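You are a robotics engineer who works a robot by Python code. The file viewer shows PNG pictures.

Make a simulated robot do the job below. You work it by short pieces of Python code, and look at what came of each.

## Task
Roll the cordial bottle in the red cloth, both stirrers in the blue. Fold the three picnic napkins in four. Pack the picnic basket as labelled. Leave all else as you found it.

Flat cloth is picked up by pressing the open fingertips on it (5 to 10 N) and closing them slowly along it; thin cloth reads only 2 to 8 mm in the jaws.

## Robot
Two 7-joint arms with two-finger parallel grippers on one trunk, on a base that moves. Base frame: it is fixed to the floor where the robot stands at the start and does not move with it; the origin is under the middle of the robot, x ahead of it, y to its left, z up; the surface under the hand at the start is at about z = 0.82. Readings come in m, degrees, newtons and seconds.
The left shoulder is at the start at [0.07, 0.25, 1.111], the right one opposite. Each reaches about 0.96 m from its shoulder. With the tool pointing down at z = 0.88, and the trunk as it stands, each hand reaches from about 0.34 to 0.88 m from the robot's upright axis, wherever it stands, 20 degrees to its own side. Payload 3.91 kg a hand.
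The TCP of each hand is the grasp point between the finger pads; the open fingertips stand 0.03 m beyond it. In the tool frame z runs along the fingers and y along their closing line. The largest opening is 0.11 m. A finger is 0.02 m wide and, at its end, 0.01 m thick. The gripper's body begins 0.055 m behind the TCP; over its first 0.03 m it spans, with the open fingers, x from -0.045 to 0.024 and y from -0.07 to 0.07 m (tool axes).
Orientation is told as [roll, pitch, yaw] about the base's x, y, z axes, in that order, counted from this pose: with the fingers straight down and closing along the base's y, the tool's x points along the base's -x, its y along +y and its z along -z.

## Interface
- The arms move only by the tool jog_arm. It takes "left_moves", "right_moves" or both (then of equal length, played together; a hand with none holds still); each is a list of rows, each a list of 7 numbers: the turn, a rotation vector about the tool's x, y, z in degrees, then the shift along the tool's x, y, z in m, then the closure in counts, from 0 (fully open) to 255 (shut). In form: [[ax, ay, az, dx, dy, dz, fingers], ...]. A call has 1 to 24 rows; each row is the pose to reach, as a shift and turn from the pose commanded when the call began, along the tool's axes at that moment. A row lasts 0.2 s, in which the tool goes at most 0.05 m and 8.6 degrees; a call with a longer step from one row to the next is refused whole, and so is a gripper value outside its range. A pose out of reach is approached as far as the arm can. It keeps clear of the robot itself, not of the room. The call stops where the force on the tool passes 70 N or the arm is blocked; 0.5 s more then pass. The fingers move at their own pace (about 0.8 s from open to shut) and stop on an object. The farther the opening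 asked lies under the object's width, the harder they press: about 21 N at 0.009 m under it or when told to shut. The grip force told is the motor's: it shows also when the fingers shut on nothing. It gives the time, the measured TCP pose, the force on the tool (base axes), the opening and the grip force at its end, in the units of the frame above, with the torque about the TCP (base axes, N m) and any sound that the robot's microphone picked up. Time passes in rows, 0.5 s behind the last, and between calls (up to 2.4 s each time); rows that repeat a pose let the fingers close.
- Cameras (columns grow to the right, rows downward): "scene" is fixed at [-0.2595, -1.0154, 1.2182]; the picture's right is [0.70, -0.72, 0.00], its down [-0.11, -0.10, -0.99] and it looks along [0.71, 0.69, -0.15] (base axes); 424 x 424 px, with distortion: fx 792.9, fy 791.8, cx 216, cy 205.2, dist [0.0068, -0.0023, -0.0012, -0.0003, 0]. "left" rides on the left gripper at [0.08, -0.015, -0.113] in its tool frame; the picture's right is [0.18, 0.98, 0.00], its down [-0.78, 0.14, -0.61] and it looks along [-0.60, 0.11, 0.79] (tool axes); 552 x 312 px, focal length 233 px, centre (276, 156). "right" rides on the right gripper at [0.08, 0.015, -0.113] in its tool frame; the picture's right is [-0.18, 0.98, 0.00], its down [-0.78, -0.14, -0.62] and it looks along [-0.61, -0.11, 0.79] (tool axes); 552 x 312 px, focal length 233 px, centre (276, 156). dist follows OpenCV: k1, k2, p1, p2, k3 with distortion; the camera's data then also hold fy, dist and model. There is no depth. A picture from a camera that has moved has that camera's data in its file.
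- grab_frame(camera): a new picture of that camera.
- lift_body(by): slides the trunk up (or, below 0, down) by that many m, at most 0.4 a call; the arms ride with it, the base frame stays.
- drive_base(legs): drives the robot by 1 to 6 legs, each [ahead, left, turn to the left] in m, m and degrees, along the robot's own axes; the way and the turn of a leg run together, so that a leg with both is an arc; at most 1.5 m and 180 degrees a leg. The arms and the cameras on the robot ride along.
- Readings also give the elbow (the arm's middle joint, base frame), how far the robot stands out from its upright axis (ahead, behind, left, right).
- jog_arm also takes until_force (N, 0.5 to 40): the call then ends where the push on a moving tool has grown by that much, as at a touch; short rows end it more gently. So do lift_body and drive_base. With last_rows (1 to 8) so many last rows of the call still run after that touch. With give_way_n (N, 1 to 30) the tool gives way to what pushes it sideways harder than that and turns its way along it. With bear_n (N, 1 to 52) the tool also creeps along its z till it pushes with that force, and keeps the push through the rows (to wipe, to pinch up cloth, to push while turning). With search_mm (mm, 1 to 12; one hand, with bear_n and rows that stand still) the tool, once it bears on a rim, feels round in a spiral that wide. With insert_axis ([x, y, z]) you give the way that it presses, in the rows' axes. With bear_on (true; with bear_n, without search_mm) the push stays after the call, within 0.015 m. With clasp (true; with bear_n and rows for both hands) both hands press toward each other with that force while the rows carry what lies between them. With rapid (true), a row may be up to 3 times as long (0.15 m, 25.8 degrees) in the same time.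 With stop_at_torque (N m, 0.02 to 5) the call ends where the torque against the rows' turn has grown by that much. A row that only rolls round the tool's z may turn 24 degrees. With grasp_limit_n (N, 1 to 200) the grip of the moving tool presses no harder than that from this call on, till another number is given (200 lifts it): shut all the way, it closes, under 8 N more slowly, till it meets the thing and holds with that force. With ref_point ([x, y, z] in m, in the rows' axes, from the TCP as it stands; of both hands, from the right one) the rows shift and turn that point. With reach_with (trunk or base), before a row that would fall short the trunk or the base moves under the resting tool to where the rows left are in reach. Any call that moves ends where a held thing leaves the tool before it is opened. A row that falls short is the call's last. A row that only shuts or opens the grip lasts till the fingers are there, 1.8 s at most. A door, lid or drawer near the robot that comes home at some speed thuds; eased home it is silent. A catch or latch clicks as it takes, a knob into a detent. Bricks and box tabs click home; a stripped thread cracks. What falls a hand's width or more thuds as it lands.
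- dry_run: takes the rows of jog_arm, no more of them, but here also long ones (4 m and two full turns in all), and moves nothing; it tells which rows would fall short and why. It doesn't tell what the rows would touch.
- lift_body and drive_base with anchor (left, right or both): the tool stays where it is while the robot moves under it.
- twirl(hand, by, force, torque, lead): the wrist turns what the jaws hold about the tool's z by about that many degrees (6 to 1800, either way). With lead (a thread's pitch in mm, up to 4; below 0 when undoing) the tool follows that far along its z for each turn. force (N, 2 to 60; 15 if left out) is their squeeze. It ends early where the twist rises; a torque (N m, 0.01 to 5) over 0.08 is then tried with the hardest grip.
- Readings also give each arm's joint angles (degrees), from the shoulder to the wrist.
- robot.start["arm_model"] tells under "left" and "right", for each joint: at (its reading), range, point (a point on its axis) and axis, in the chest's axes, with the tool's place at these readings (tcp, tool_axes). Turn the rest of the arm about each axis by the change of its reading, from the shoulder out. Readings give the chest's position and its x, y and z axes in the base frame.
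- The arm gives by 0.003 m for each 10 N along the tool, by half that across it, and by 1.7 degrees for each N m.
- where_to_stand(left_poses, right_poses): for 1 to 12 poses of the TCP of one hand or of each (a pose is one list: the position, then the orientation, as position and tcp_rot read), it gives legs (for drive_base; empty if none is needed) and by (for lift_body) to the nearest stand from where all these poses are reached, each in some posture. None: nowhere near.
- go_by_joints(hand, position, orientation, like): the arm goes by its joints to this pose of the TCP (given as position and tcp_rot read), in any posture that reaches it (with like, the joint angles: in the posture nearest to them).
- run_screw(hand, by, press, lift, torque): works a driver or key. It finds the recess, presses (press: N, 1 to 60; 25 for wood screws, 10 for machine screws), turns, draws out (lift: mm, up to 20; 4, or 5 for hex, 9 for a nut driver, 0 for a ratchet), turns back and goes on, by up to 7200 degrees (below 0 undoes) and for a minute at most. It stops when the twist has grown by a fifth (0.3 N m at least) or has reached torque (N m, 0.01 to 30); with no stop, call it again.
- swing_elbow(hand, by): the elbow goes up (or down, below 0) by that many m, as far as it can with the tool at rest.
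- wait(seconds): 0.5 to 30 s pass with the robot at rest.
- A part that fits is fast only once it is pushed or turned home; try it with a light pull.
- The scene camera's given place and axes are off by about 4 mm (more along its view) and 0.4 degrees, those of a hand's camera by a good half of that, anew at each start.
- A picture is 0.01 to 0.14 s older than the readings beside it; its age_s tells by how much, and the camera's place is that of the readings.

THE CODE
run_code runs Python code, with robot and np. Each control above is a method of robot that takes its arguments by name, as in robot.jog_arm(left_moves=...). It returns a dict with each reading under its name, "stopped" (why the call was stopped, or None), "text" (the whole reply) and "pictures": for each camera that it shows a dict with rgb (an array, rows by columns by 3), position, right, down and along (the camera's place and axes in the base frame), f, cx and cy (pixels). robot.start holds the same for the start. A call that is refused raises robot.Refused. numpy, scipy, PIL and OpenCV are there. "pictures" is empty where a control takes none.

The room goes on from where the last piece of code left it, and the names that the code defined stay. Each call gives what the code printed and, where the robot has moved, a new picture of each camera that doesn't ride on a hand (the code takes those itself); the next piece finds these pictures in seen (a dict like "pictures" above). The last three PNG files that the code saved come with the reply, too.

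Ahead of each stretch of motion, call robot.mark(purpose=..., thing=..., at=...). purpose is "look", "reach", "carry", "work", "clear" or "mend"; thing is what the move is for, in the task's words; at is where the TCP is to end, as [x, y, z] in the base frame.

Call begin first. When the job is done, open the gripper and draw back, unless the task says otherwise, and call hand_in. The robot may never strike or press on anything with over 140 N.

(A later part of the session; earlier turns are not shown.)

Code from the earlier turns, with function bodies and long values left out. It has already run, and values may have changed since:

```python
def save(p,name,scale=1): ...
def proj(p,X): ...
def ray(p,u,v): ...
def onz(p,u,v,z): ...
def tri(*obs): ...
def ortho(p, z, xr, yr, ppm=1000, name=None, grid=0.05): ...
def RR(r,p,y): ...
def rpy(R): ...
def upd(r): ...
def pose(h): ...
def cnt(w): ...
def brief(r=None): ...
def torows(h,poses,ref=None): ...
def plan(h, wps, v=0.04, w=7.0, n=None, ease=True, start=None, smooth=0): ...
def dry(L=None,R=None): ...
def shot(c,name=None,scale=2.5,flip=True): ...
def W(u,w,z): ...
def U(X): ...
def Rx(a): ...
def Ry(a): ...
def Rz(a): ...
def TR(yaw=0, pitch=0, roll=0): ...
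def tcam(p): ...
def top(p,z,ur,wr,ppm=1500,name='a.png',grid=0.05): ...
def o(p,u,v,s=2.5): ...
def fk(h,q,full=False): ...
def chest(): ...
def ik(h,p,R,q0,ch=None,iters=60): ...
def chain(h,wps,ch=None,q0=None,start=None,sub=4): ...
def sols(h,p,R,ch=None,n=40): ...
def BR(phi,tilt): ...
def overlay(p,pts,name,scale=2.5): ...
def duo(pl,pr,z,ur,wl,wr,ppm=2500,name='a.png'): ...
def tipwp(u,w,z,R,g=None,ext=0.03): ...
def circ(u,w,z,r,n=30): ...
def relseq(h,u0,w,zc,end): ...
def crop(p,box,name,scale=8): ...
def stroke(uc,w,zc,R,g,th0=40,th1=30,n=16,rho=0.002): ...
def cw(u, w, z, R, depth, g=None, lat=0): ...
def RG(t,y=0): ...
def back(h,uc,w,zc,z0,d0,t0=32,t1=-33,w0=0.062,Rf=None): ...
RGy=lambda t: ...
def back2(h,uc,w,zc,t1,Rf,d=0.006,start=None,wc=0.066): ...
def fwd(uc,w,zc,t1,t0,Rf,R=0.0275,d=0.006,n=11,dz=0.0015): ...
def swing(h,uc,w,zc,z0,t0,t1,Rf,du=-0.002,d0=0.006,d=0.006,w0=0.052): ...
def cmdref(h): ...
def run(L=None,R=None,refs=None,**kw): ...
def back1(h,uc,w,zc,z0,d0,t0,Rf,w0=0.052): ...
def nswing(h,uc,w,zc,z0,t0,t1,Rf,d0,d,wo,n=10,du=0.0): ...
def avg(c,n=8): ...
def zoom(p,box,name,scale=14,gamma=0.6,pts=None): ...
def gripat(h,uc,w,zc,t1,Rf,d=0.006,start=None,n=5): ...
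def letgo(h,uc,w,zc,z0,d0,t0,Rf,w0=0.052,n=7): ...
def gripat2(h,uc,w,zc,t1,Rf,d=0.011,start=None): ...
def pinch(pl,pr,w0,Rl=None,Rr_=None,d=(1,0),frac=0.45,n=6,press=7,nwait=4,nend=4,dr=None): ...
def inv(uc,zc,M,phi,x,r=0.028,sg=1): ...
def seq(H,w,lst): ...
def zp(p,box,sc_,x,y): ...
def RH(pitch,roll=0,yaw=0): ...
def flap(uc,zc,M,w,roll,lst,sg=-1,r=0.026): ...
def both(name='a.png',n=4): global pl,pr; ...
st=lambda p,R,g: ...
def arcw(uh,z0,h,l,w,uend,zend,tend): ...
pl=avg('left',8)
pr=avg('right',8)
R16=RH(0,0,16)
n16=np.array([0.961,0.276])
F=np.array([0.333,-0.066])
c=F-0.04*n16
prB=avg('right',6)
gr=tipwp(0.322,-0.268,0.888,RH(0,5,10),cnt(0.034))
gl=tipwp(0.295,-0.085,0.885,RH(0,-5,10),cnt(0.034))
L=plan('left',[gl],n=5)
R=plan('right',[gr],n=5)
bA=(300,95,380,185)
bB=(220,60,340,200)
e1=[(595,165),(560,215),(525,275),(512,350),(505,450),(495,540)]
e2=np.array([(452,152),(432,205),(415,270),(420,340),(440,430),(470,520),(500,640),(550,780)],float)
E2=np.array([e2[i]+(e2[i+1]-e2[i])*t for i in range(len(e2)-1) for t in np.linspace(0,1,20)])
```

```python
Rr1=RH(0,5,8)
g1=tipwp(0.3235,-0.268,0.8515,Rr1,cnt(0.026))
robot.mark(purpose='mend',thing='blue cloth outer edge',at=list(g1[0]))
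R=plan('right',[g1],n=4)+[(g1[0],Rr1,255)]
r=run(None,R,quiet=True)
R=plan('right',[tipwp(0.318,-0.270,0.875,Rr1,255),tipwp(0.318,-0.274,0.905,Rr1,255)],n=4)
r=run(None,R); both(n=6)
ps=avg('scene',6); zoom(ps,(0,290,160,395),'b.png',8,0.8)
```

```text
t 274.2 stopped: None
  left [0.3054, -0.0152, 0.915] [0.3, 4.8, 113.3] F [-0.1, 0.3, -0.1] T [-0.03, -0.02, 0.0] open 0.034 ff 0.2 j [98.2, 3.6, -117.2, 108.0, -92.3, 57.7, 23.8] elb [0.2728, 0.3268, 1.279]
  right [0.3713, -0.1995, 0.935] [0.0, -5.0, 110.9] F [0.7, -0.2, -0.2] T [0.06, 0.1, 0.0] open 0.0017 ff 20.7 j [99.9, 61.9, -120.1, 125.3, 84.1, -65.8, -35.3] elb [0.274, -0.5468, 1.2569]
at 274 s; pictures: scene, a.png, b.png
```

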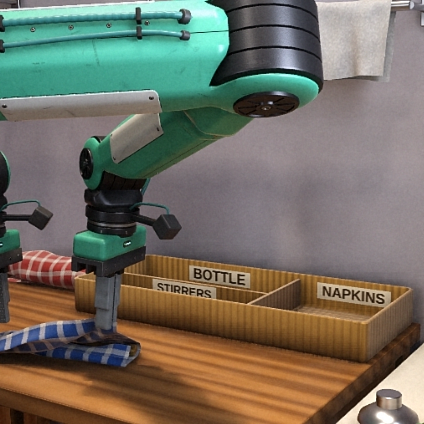

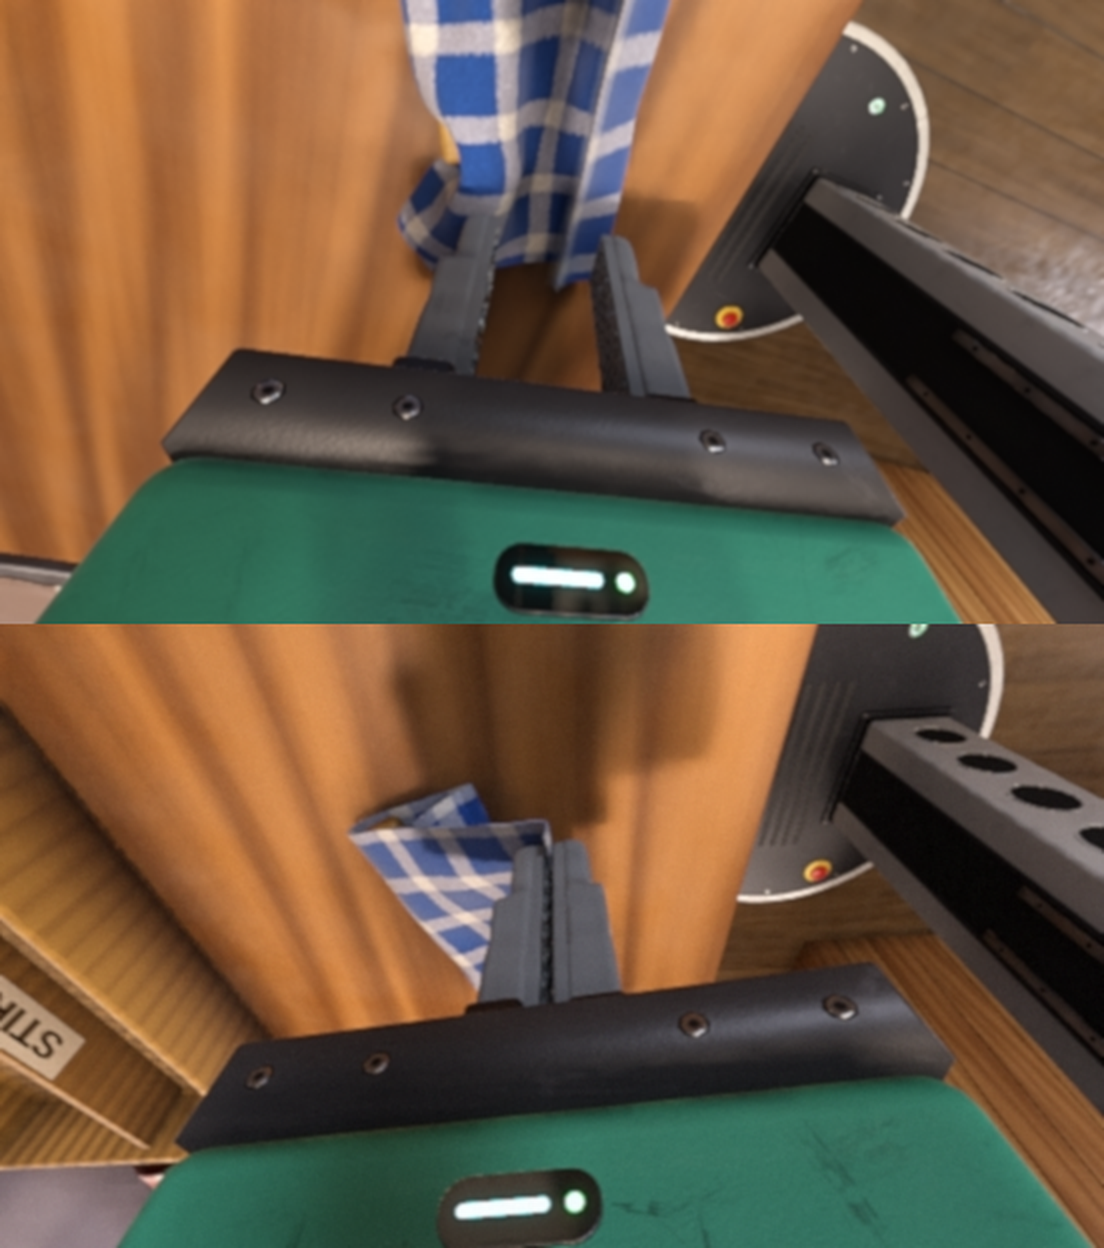

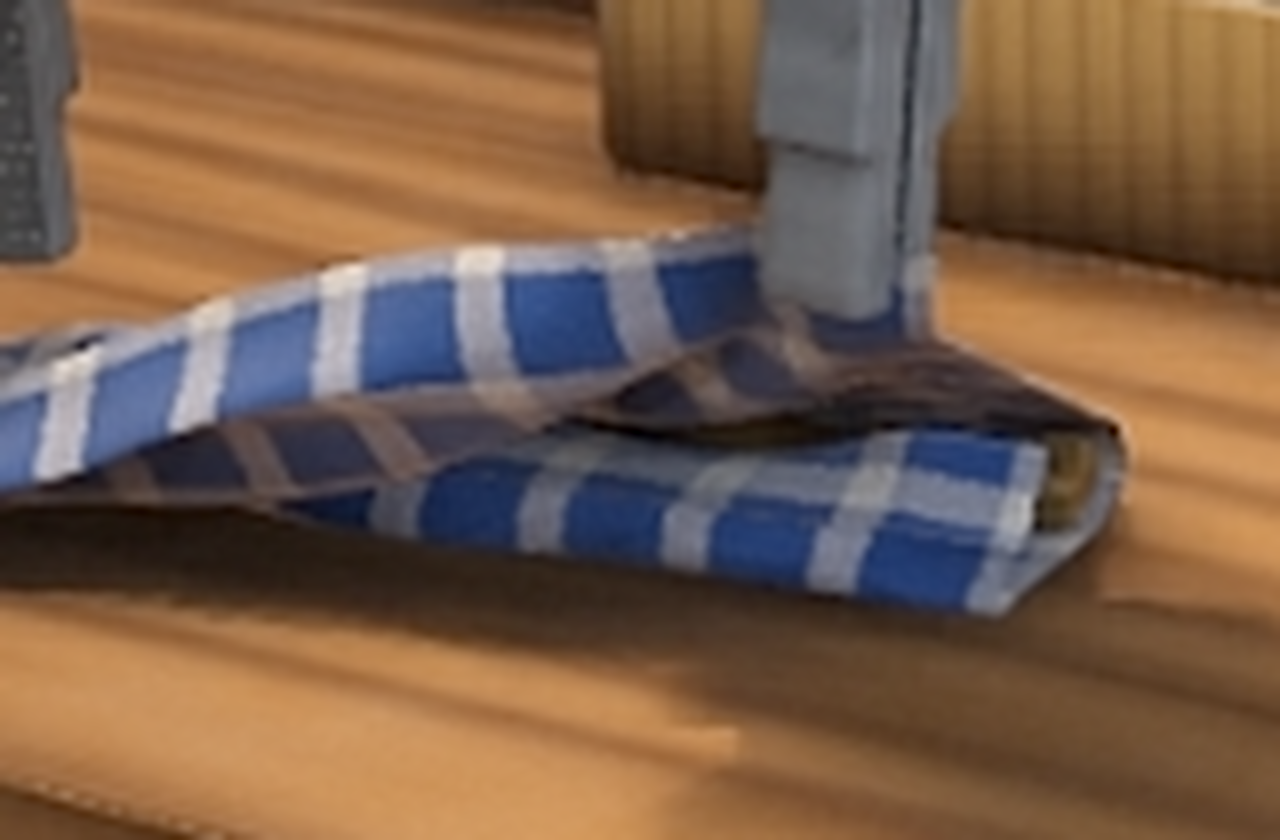

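```python
top(pl,0.866,(0.25,0.38),(-0.16,-0.03),6000,'a.png',0.01)
# triangulate edge points seen by the scene camera against the edge line in the left picture
zoom(pl,(260,0,360,160),'b.png',7,0.7)
bS=(0,290,160,395)
e2=np.array([(625,5),(612,60),(598,130),(578,200),(558,285)],float)
E2=np.array([e2[i]+(e2[i+1]-e2[i])*t for i in range(len(e2)-1) for t in np.linspace(0,1,20)])
for a in [(5,398),(78,355),(212,303),(345,268)]:
    res=[tri(zp(ps,bS,8,*a),o(pl,*b,2)) for b in E2]; k=int(np.argmin([x[1][0] for x in res])); print(a,E2[k].round(),U(res[k][0]),res[k][1])
print(U(np.array(pl['position'])))
```

```text
(5, 398) [585. 174.] [ 0.2892 -0.1064  0.8602] [0.00018102736012966738, 0.00018102736012968532]
(78, 355) [596. 137.] [ 0.2925 -0.1216  0.8698] [0.00020977753172659368, 0.00020977753172662155]
(212, 303) [614.  51.] [ 0.2995 -0.1473  0.8817] [3.124522308921475e-05, 3.1245223089181856e-05]
(345, 268) [625.   5.] [ 0.3069 -0.1629  0.8885] [0.006649299763391819, 0.006649299763391806]
[ 0.3226 -0.1501  1.0338]
at 274 s; pictures: a.png, b.png
```

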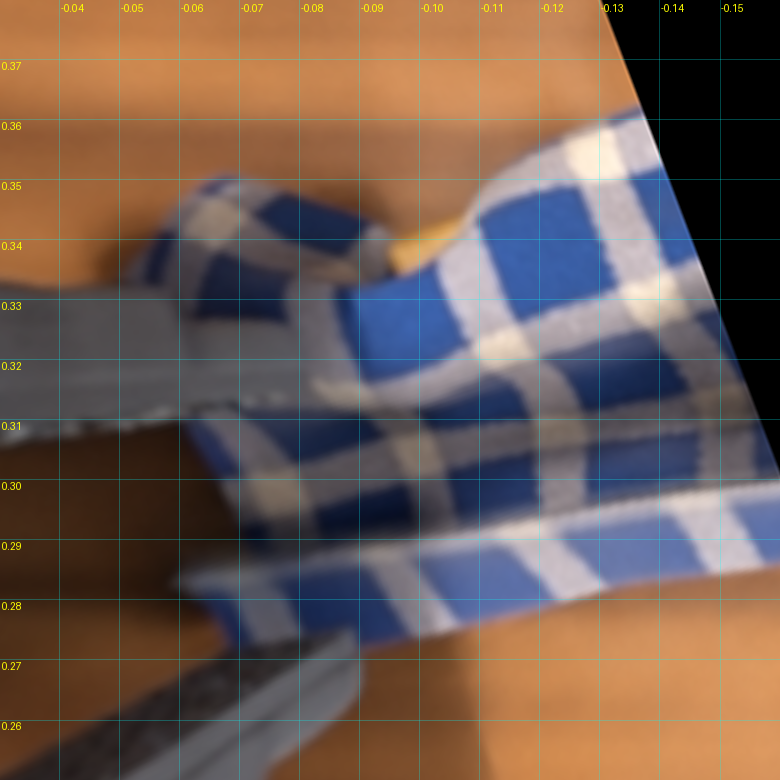

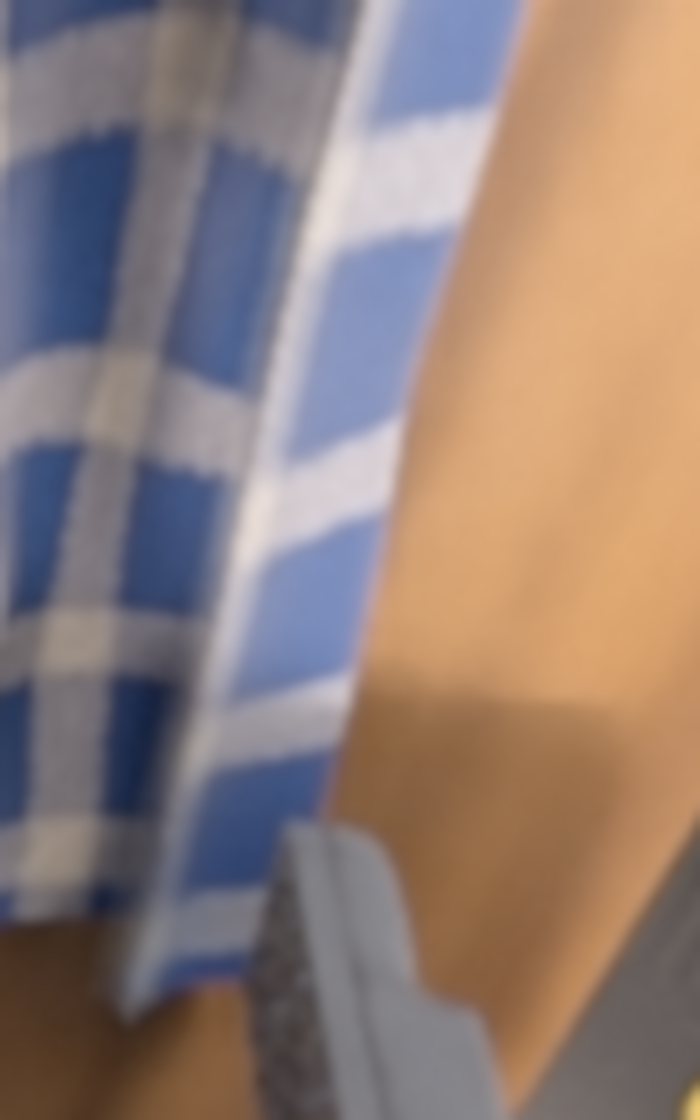

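```python
Rl1=RH(0,-3,10)
g1=tipwp(0.279,-0.094,0.850,Rl1,cnt(0.029)); g2=tipwp(0.270,-0.0955,0.850,Rl1,255)
robot.mark(purpose='mend',thing='blue cloth outer edge',at=list(g2[0]))
L=plan('left',[tipwp(0.280,-0.093,0.872,Rl1,cnt(0.029)),g1],n=4)+[tipwp(0.275,-0.095,0.850,Rl1,cnt(0.019)),tipwp(0.271,-0.0955,0.850,Rl1,cnt(0.009)),g2,g2,g2]
L+=plan('left',[tipwp(0.29,-0.092,0.89,Rl1,255)],n=3,start=g2)
r=run(L,None); both(n=6)
ps=avg('scene',6); zoom(ps,(0,290,160,395),'b.png',8,0.8)
```

```text
t 277.2 stopped: None
  left [0.3025, -0.0245, 0.9205] [0.0, 3.1, 112.2] F [-0.1, -0.1, -0.3] T [0.03, -0.02, -0.01] open 0.002 ff 3.8 j [99.0, 1.6, -116.6, 107.2, -90.4, 59.4, 23.2] elb [0.2761, 0.314, 1.2841]
  right [0.3714, -0.1996, 0.9348] [0.0, -5.0, 110.8] F [0.7, -0.2, 0.0] T [0.03, 0.1, 0.0] open 0.0017 ff 21.1 j [100.0, 61.9, -120.0, 125.3, 84.3, -66.0, -35.3] elb [0.2729, -0.547, 1.2559]
at 277 s; pictures: scene, a.png, b.png
```

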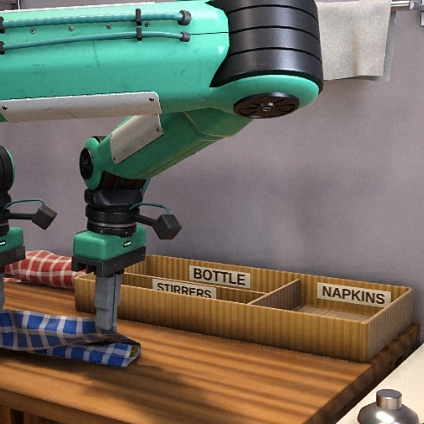

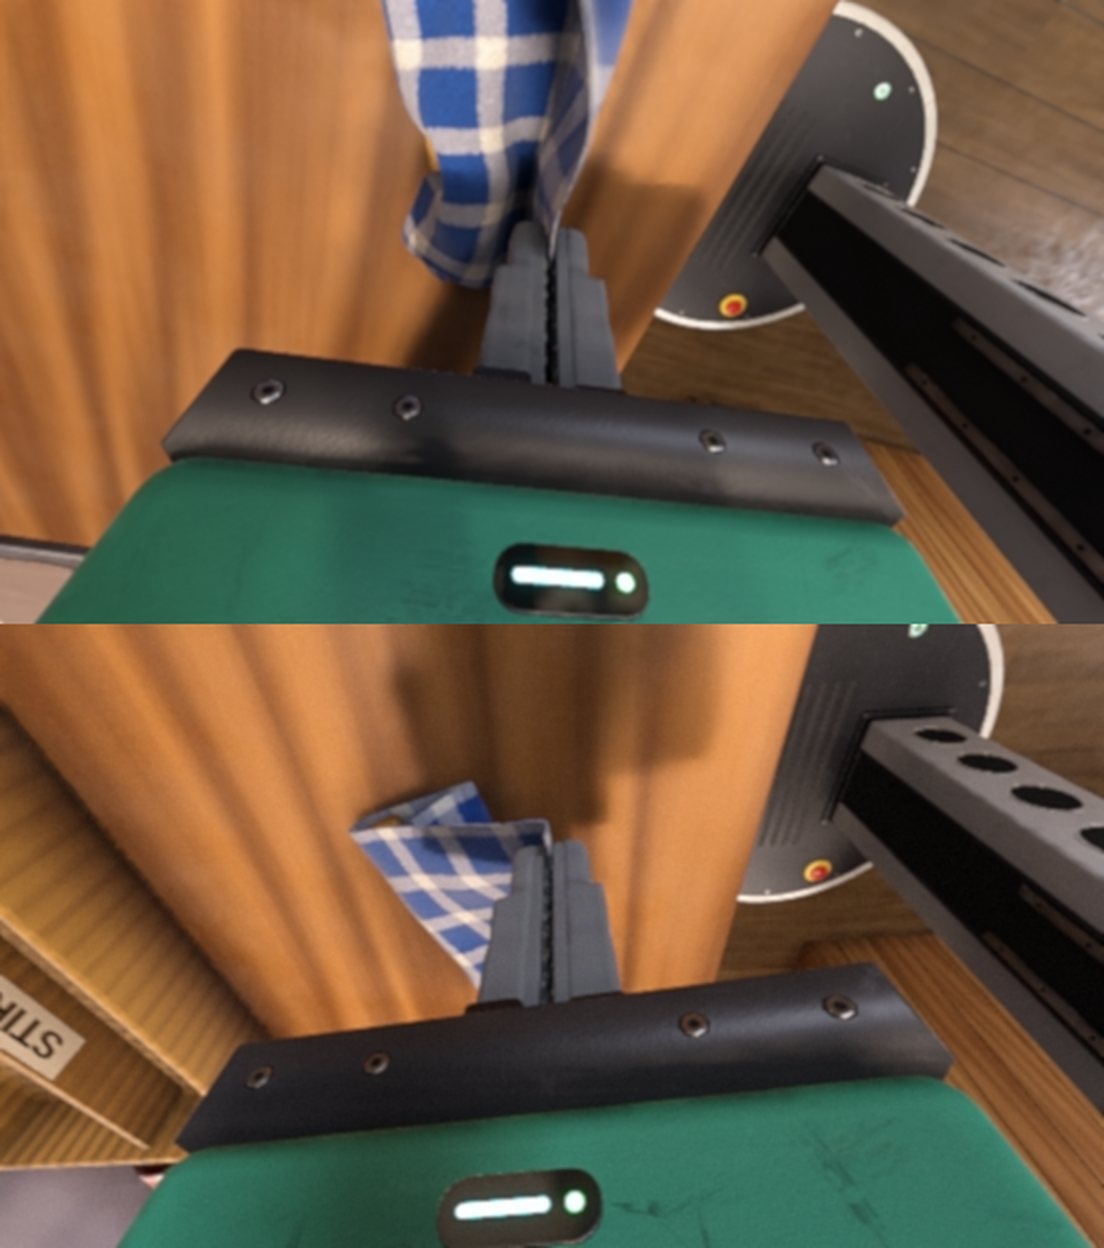

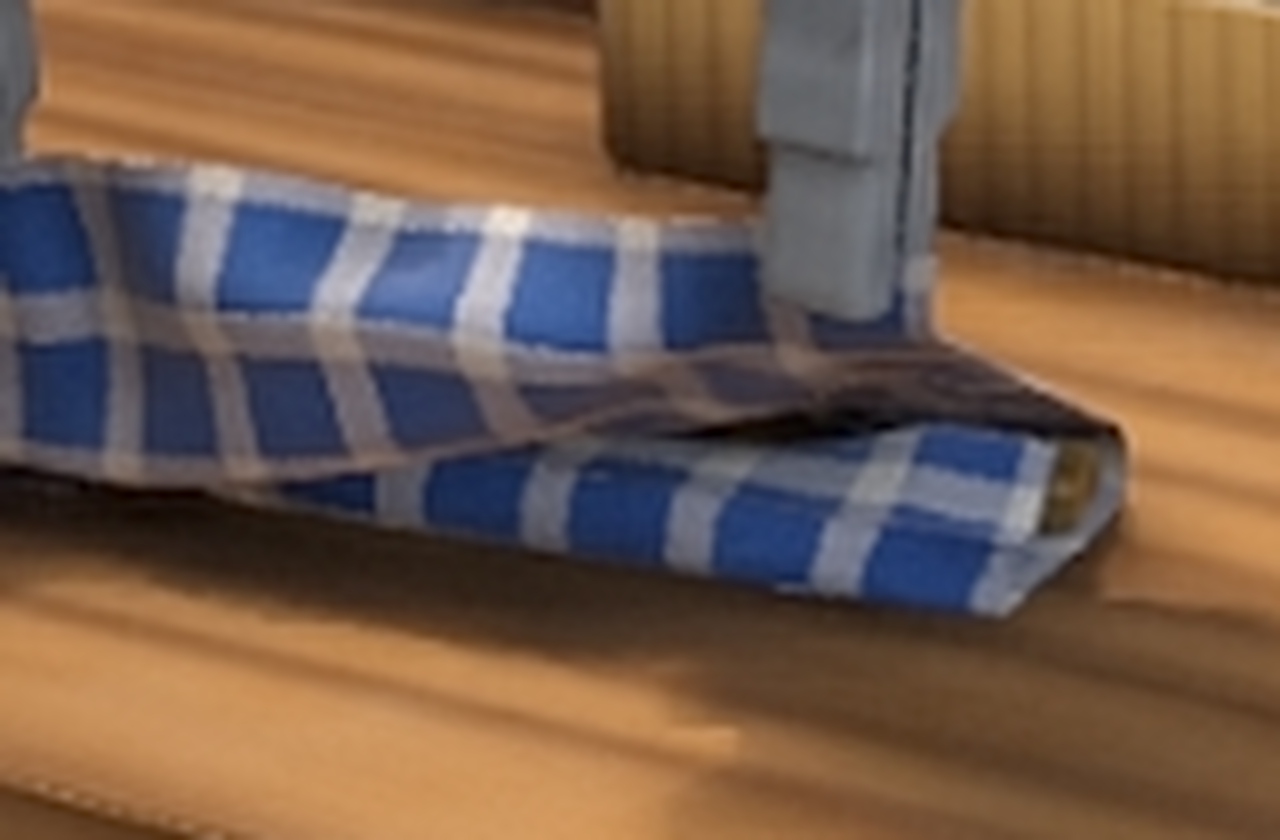

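```python
wl=[tipwp(0.315,-0.088,0.935,RH(0,-2,10),255),tipwp(0.37,-0.073,0.952,RH(0,0,10),255),tipwp(0.425,-0.055,0.925,RH(0,0,10),255),tipwp(0.452,-0.046,0.882,RH(0,0,10),255)]
wr=[tipwp(0.352,-0.268,0.932,RH(0,3,10),255),tipwp(0.412,-0.253,0.945,RH(0,0,10),255),tipwp(0.465,-0.236,0.922,RH(0,0,10),255),tipwp(0.491,-0.227,0.880,RH(0,0,10),255)]
L=plan('left',wl,n=9); R=plan('right',wr,n=9)
print([round(float(np.linalg.norm((a[0]+0.03*a[1][:,2])-(b[0]+0.03*b[1][:,2]))),3) for a,b in zip(L,R)])
d=dry(L,R)
if 'every row' in d['text']:
    robot.mark(purpose='mend',thing='blue cloth: open the outer flap',at=list(wl[-1][0]))
    r=run(L,R); both(n=6)
    duo(pl,pr,0.848,(0.28,0.52),(-0.16,0.0),(-0.31,-0.13),3200,'c.png')
    ps=avg('scene',6); zoom(ps,(0,290,190,395),'b.png',7,0.8)
```

```text
[0.184, 0.184, 0.184, 0.185, 0.185, 0.185, 0.185, 0.185, 0.185]
every row is in reach
t 279.7 stopped: None
  left [0.4511, 0.0544, 0.9122] [-0.2, 0.1, 113.0] F [0.0, 0.0, -0.1] T [-0.01, -0.02, 0.0] open 0.002 ff 3.9 j [95.1, 6.0, -116.3, 84.2, -82.0, 64.8, -4.6] elb [0.2709, 0.3432, 1.2591]
  right [0.5295, -0.1133, 0.9102] [0.0, 0.2, 112.7] F [0.6, -0.5, 0.1] T [0.07, 0.09, -0.01] open 0.0017 ff 21.5 j [94.5, 38.9, -115.8, 93.1, 92.0, -66.9, -46.7] elb [0.3659, -0.4149, 1.2482]
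at 280 s; pictures: scene, a.png, c.png, b.png
```

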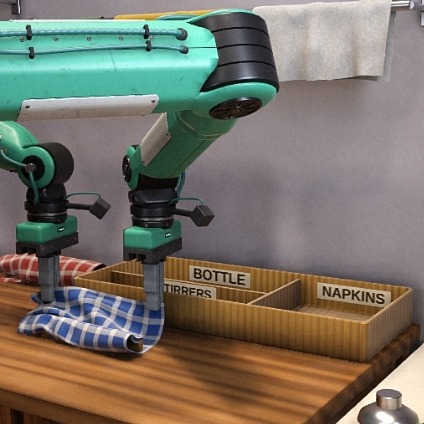

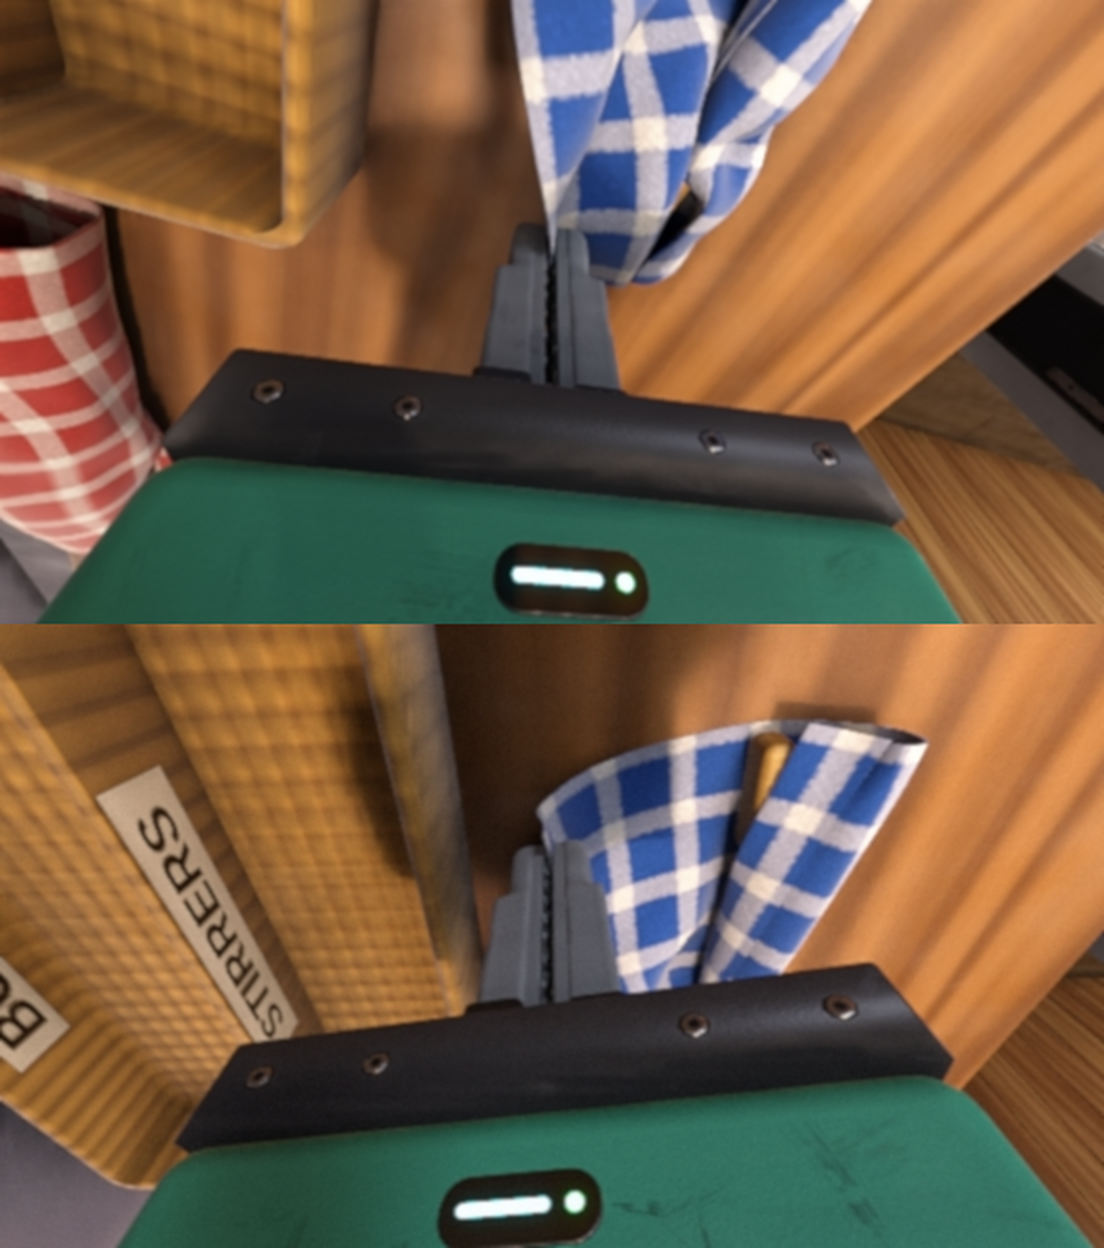

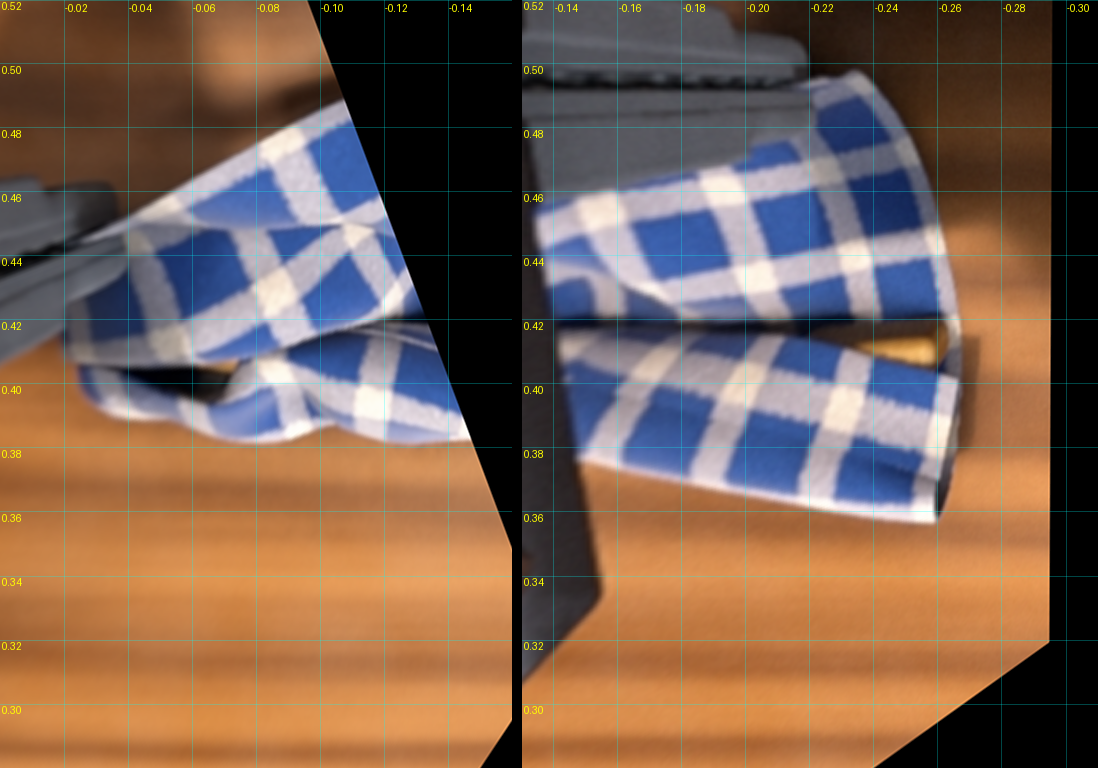

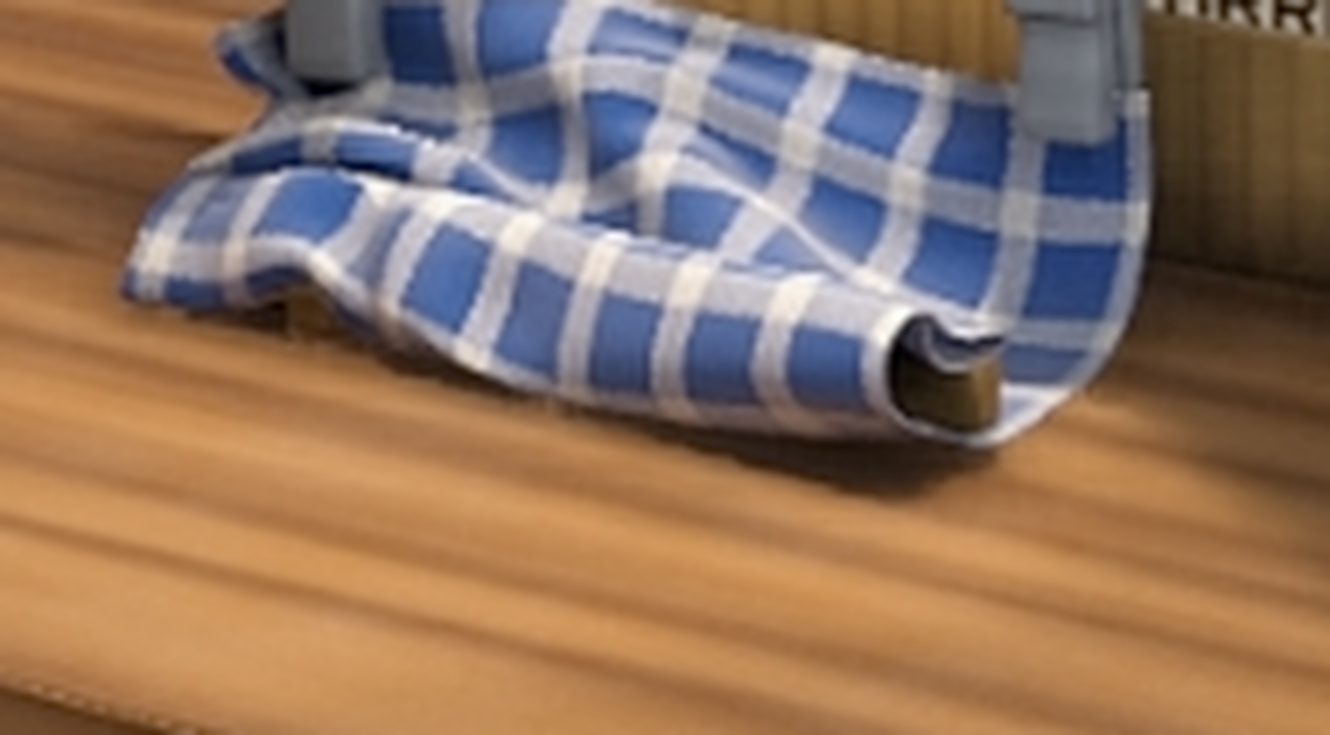

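```python
pl=avg('left',8); pr=avg('right',8); ps=avg('scene',10)
zoom(pl,(250,0,440,160),'a.png',6,0.65); zoom(pr,(310,30,480,190),'c.png',6,0.65); zoom(ps,(10,285,170,365),'b.png',8,0.6)
```

```text
at 280 s; pictures: a.png, c.png, b.png
```

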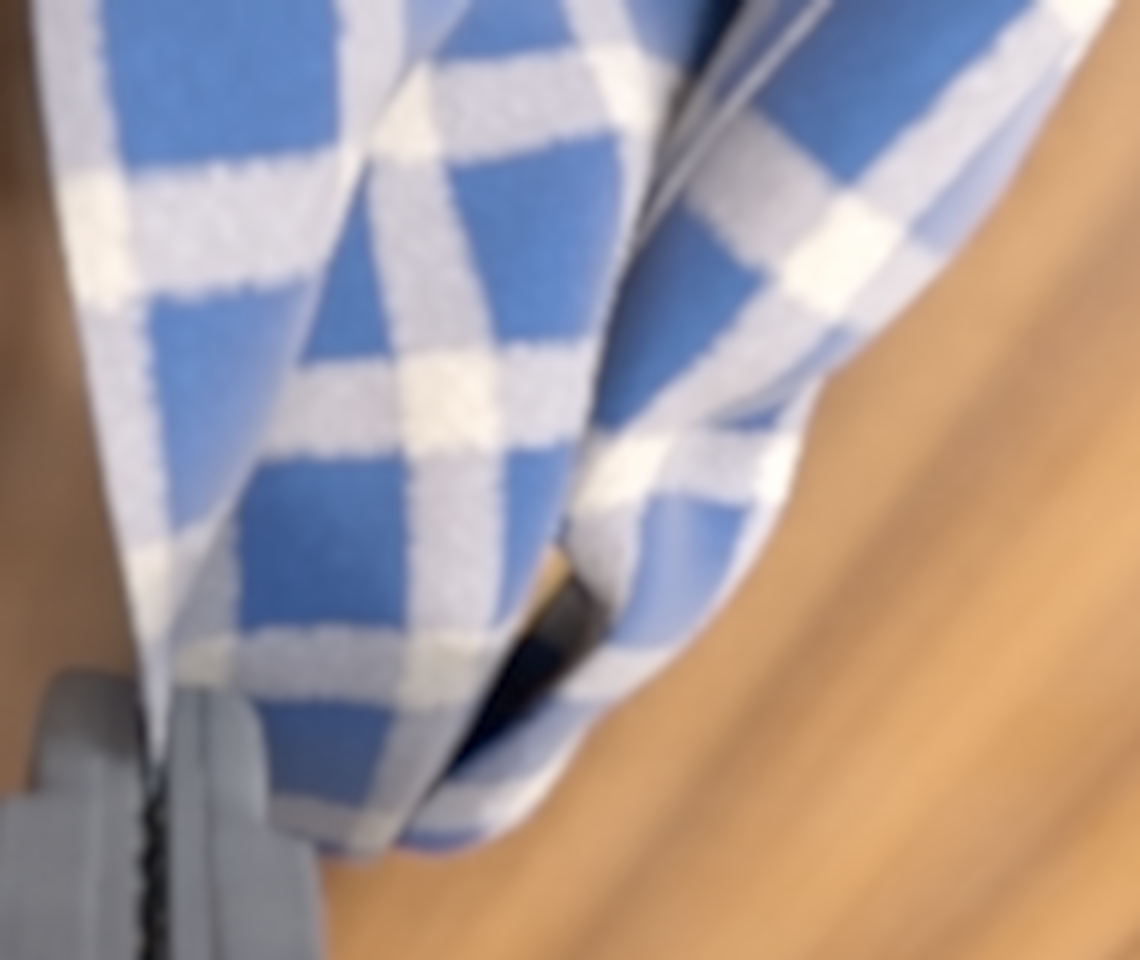

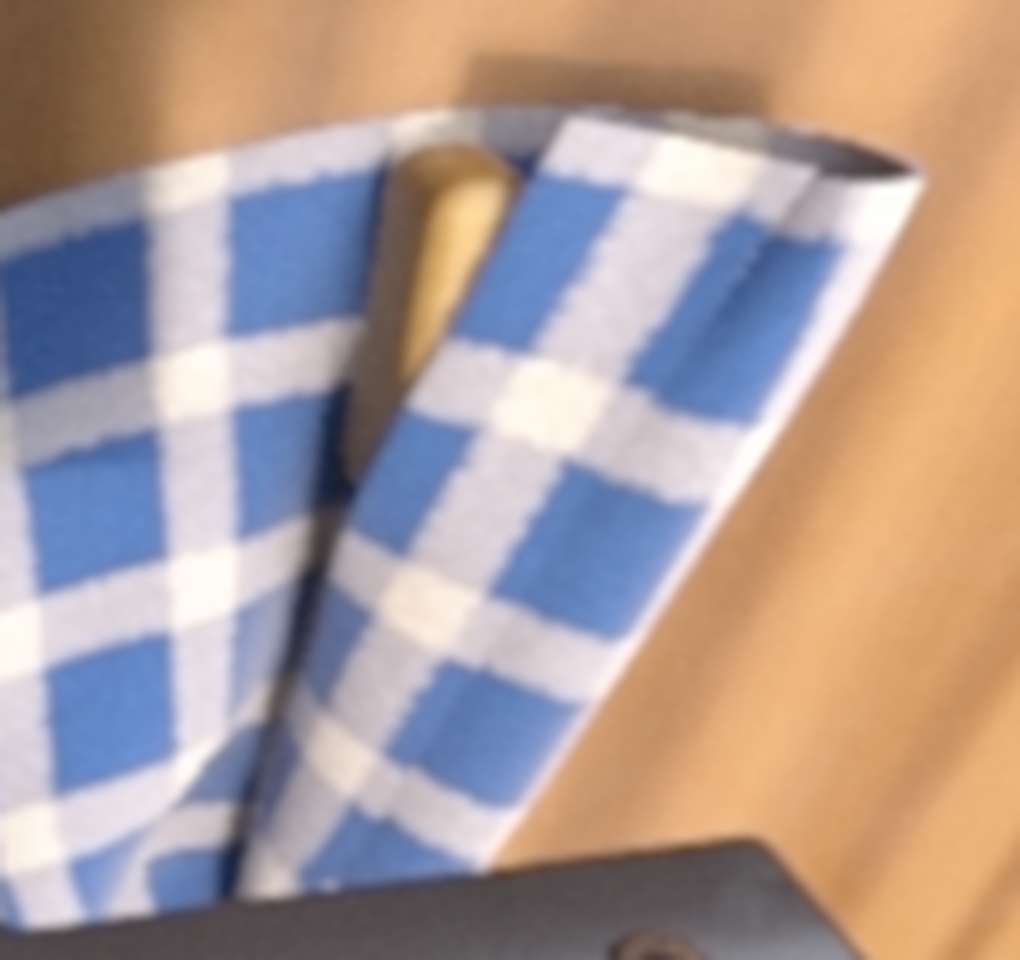

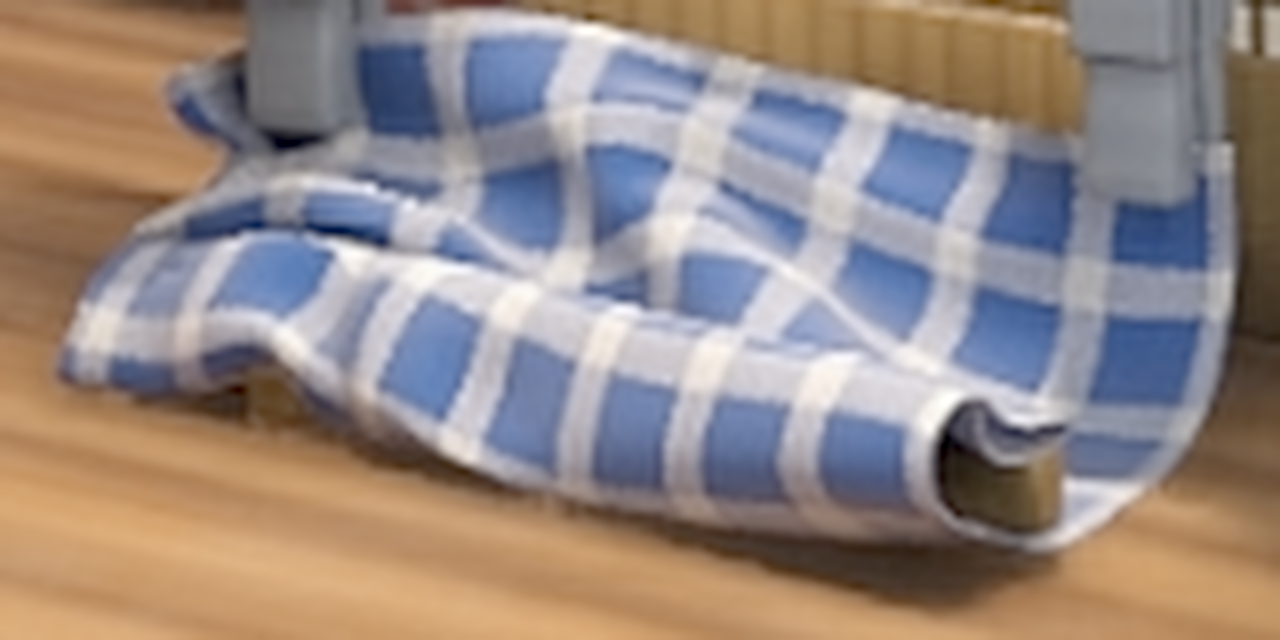

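```python
prA=pr
R10=RH(0,0,10)
a=tipwp(0.496,-0.226,0.856,R10,255)
robot.mark(purpose='mend',thing='far stirrer: draw it out of the cloth',at=list(W(0.42,-0.262,0.915)))
R=plan('right',[a],n=3)+[(a[0],R10,cnt(0.013))]
r=run(None,R,quiet=True)
R=plan('right',[tipwp(0.496,-0.228,0.885,R10,cnt(0.013)),tipwp(0.425,-0.262,0.888,RH(0,0,0),cnt(0.03))],n=5)
r=run(None,R); both(n=6)
zoom(pr,(200,30,400,190),'c.png',6,0.65); ps=avg('scene',8); zoom(ps,(10,285,170,365),'b.png',8,0.6)
```

```text
t 282.6 stopped: None
  left [0.4511, 0.0544, 0.9117] [-0.2, 0.1, 113.0] F [0.0, 0.1, 0.1] T [-0.01, 0.0, 0.01] open 0.002 ff 3.6 j [95.2, 6.0, -116.2, 84.2, -82.0, 64.9, -4.6] elb [0.271, 0.344, 1.2579]
  right [0.4718, -0.1624, 0.918] [0.2, -0.3, 102.5] F [0.7, -0.2, 0.0] T [0.04, 0.09, 0.0] open 0.031 ff 0.1 j [97.3, 48.8, -117.9, 106.7, 88.2, -66.9, -32.5] elb [0.333, -0.4769, 1.255]
at 283 s; pictures: scene, a.png, c.png, b.png
```

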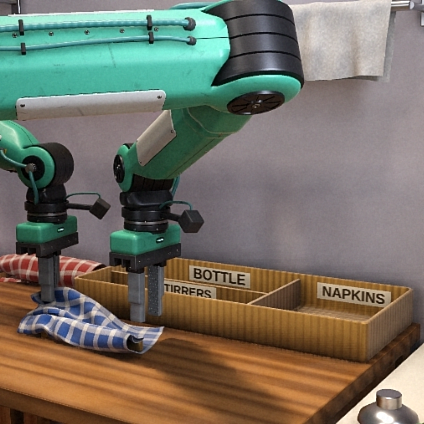

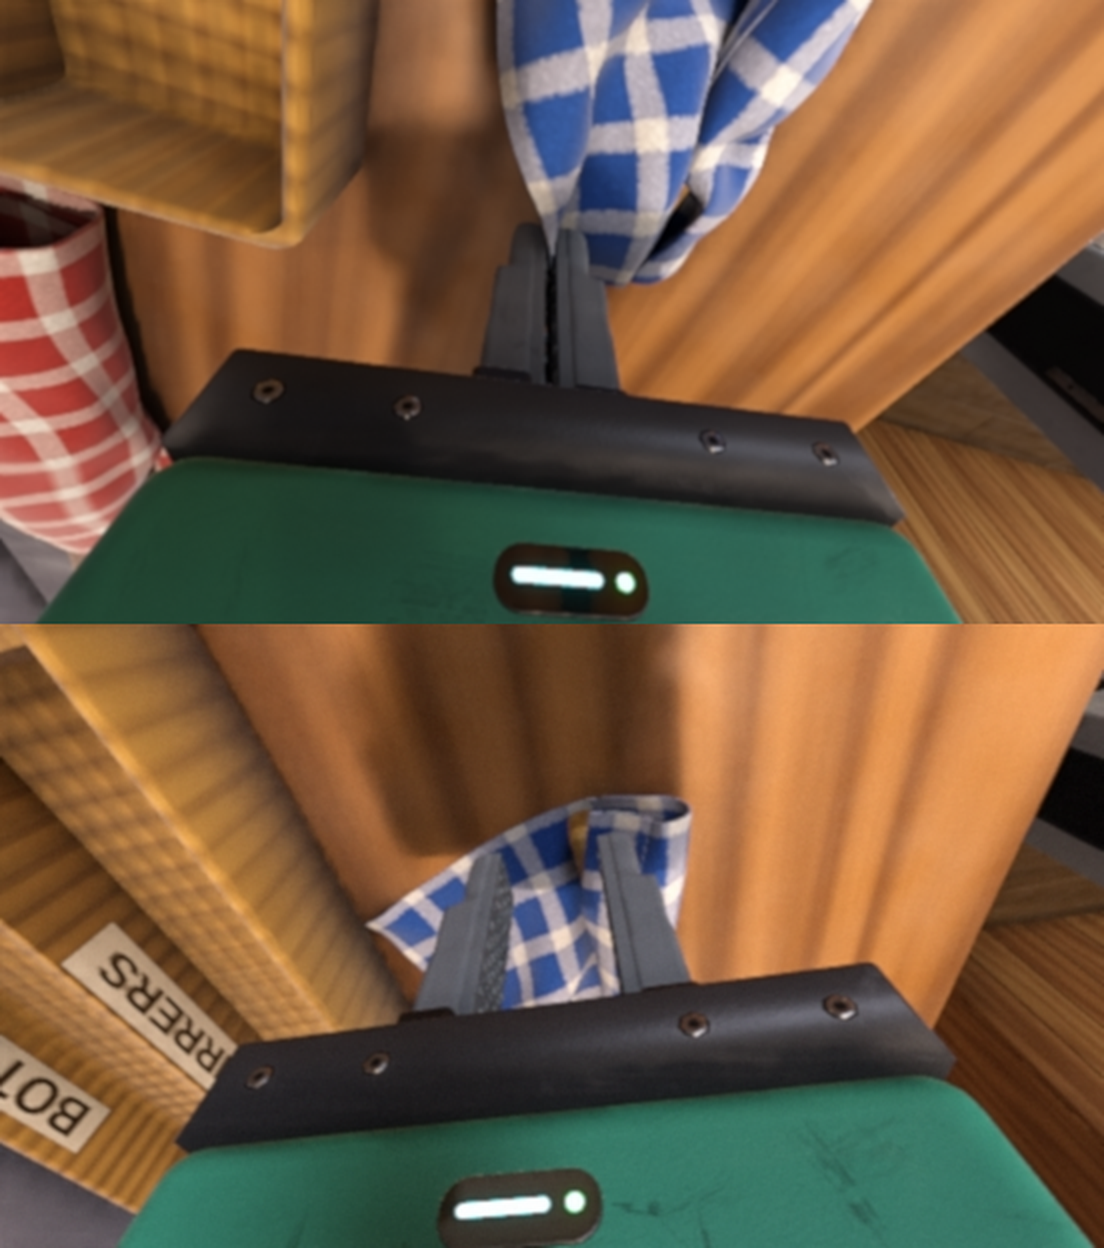

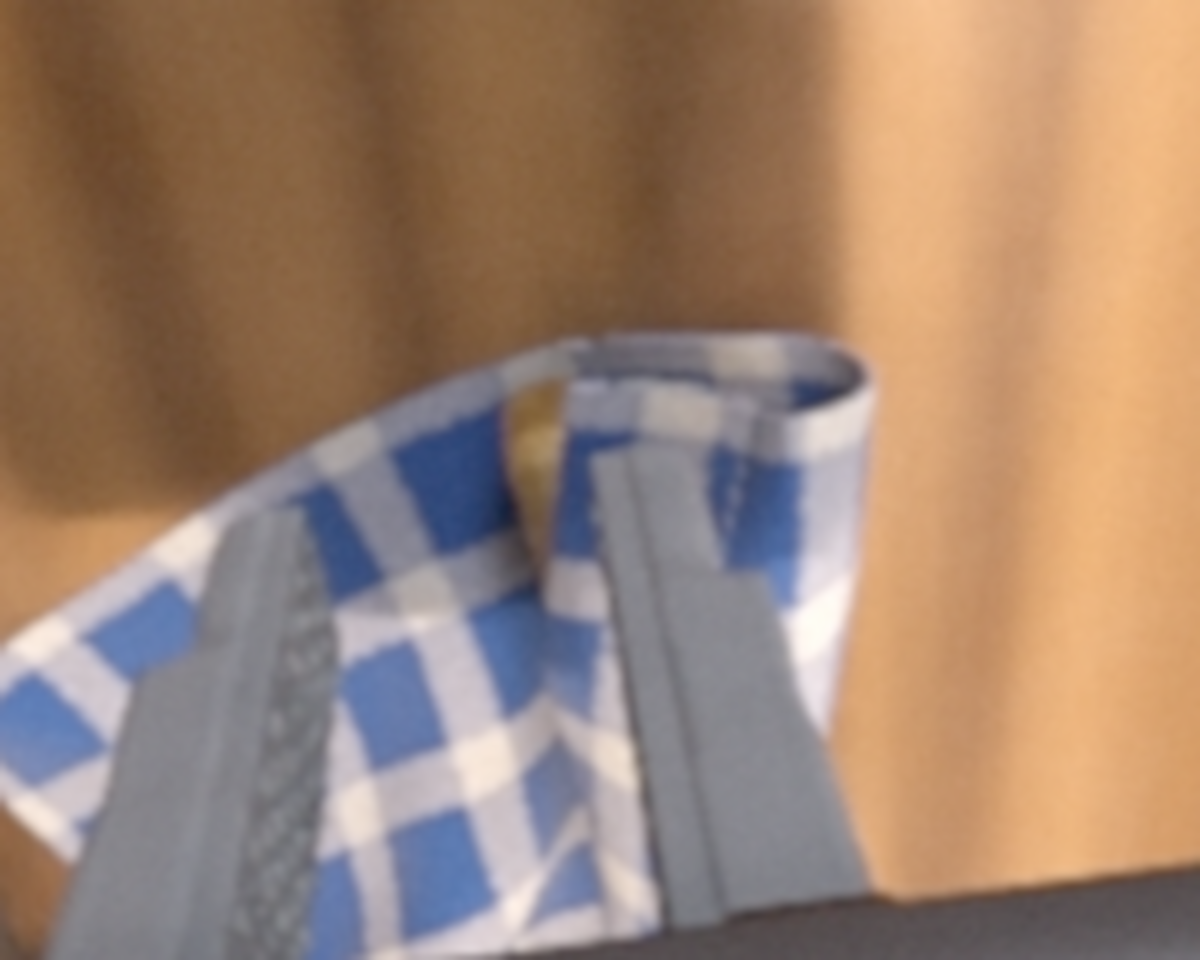

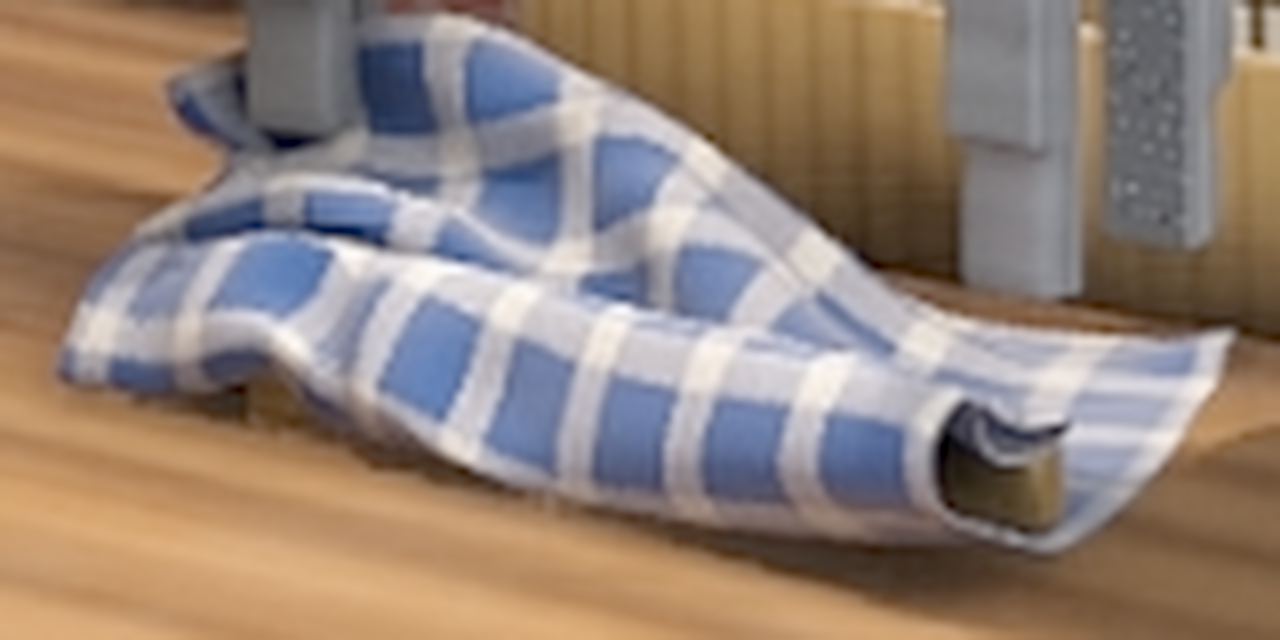

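```python
bA=(310,30,480,190); bB=(200,30,400,190)
for nm,a,b in [('crease end',(568,118),(570,380)),('head top front end',(445,190),(520,432)),('head bottom front end',(400,160),(507,395)),('hem edge end',(815,168),(757,398)),('rear fold',(925,180),(873,380)),('crease stripe',(445,340),(550,560)),('bottom stripe',(395,125),(500,368))]:
    X,e=tri(zp(prA,bA,6,*a),zp(pr,bB,6,*b)); print(nm,U(X),np.round(e,4))
```

```text
crease end [ 0.409  -0.2694  0.8625] [0.0001 0.0001]
head top front end [ 0.4166 -0.2598  0.8544] [0. 0.]
head bottom front end [ 0.4179 -0.2601  0.8427] [0. 0.]
hem edge end [ 0.3874 -0.2671  0.8724] [0.0002 0.0002]
rear fold [ 0.3728 -0.265   0.8688] [0.0003 0.0003]
crease stripe [ 0.4153 -0.2447  0.8627] [0.0004 0.0004]
bottom stripe [ 0.4184 -0.2633  0.84  ] [0.0002 0.0002]
at 283 s; pictures: none, as the robot has not moved
```

```python
R5=RH(0,0,5)
robot.mark(purpose='mend',thing='far stirrer: draw it out of the cloth',at=list(W(0.4075,-0.254,0.873)))
R=plan('right',[tipwp(0.432,-0.252,0.856,R5,cnt(0.014))],n=3)
R=[(p,R_,cnt(0.014)) for p,R_,g in R]
R+=plan('right',[tipwp(0.414,-0.254,0.856,R5,cnt(0.014)),tipwp(0.407,-0.2545,0.856,R5,cnt(0.028))],n=4,start=R[-1])
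r=run(None,R); pr=avg('right',6); ps=avg('scene',6)
zoom(pr,(200,30,400,190),'c.png',6,0.65); zoom(ps,(60,285,190,365),'b.png',9,0.6)
```

```text
t 284.3 stopped: None
  left [0.4507, 0.0544, 0.9119] [-0.2, 0.1, 113.0] F [-0.2, -0.3, 0.0] T [0.03, -0.03, 0.01] open 0.002 ff 3.4 j [95.4, 6.0, -116.2, 84.2, -81.9, 65.0, -4.7] elb [0.2709, 0.3439, 1.257]
  right [0.455, -0.1578, 0.8891] [-0.4, 0.0, 107.9] F [2.4, 0.5, 7.3] T [0.02, 0.18, -0.01] open 0.0271 ff 0.1 j [95.3, 47.9, -119.9, 108.4, 84.3, -63.9, -34.0] elb [0.3361, -0.4718, 1.244]
at 285 s; pictures: scene, c.png, b.png
```

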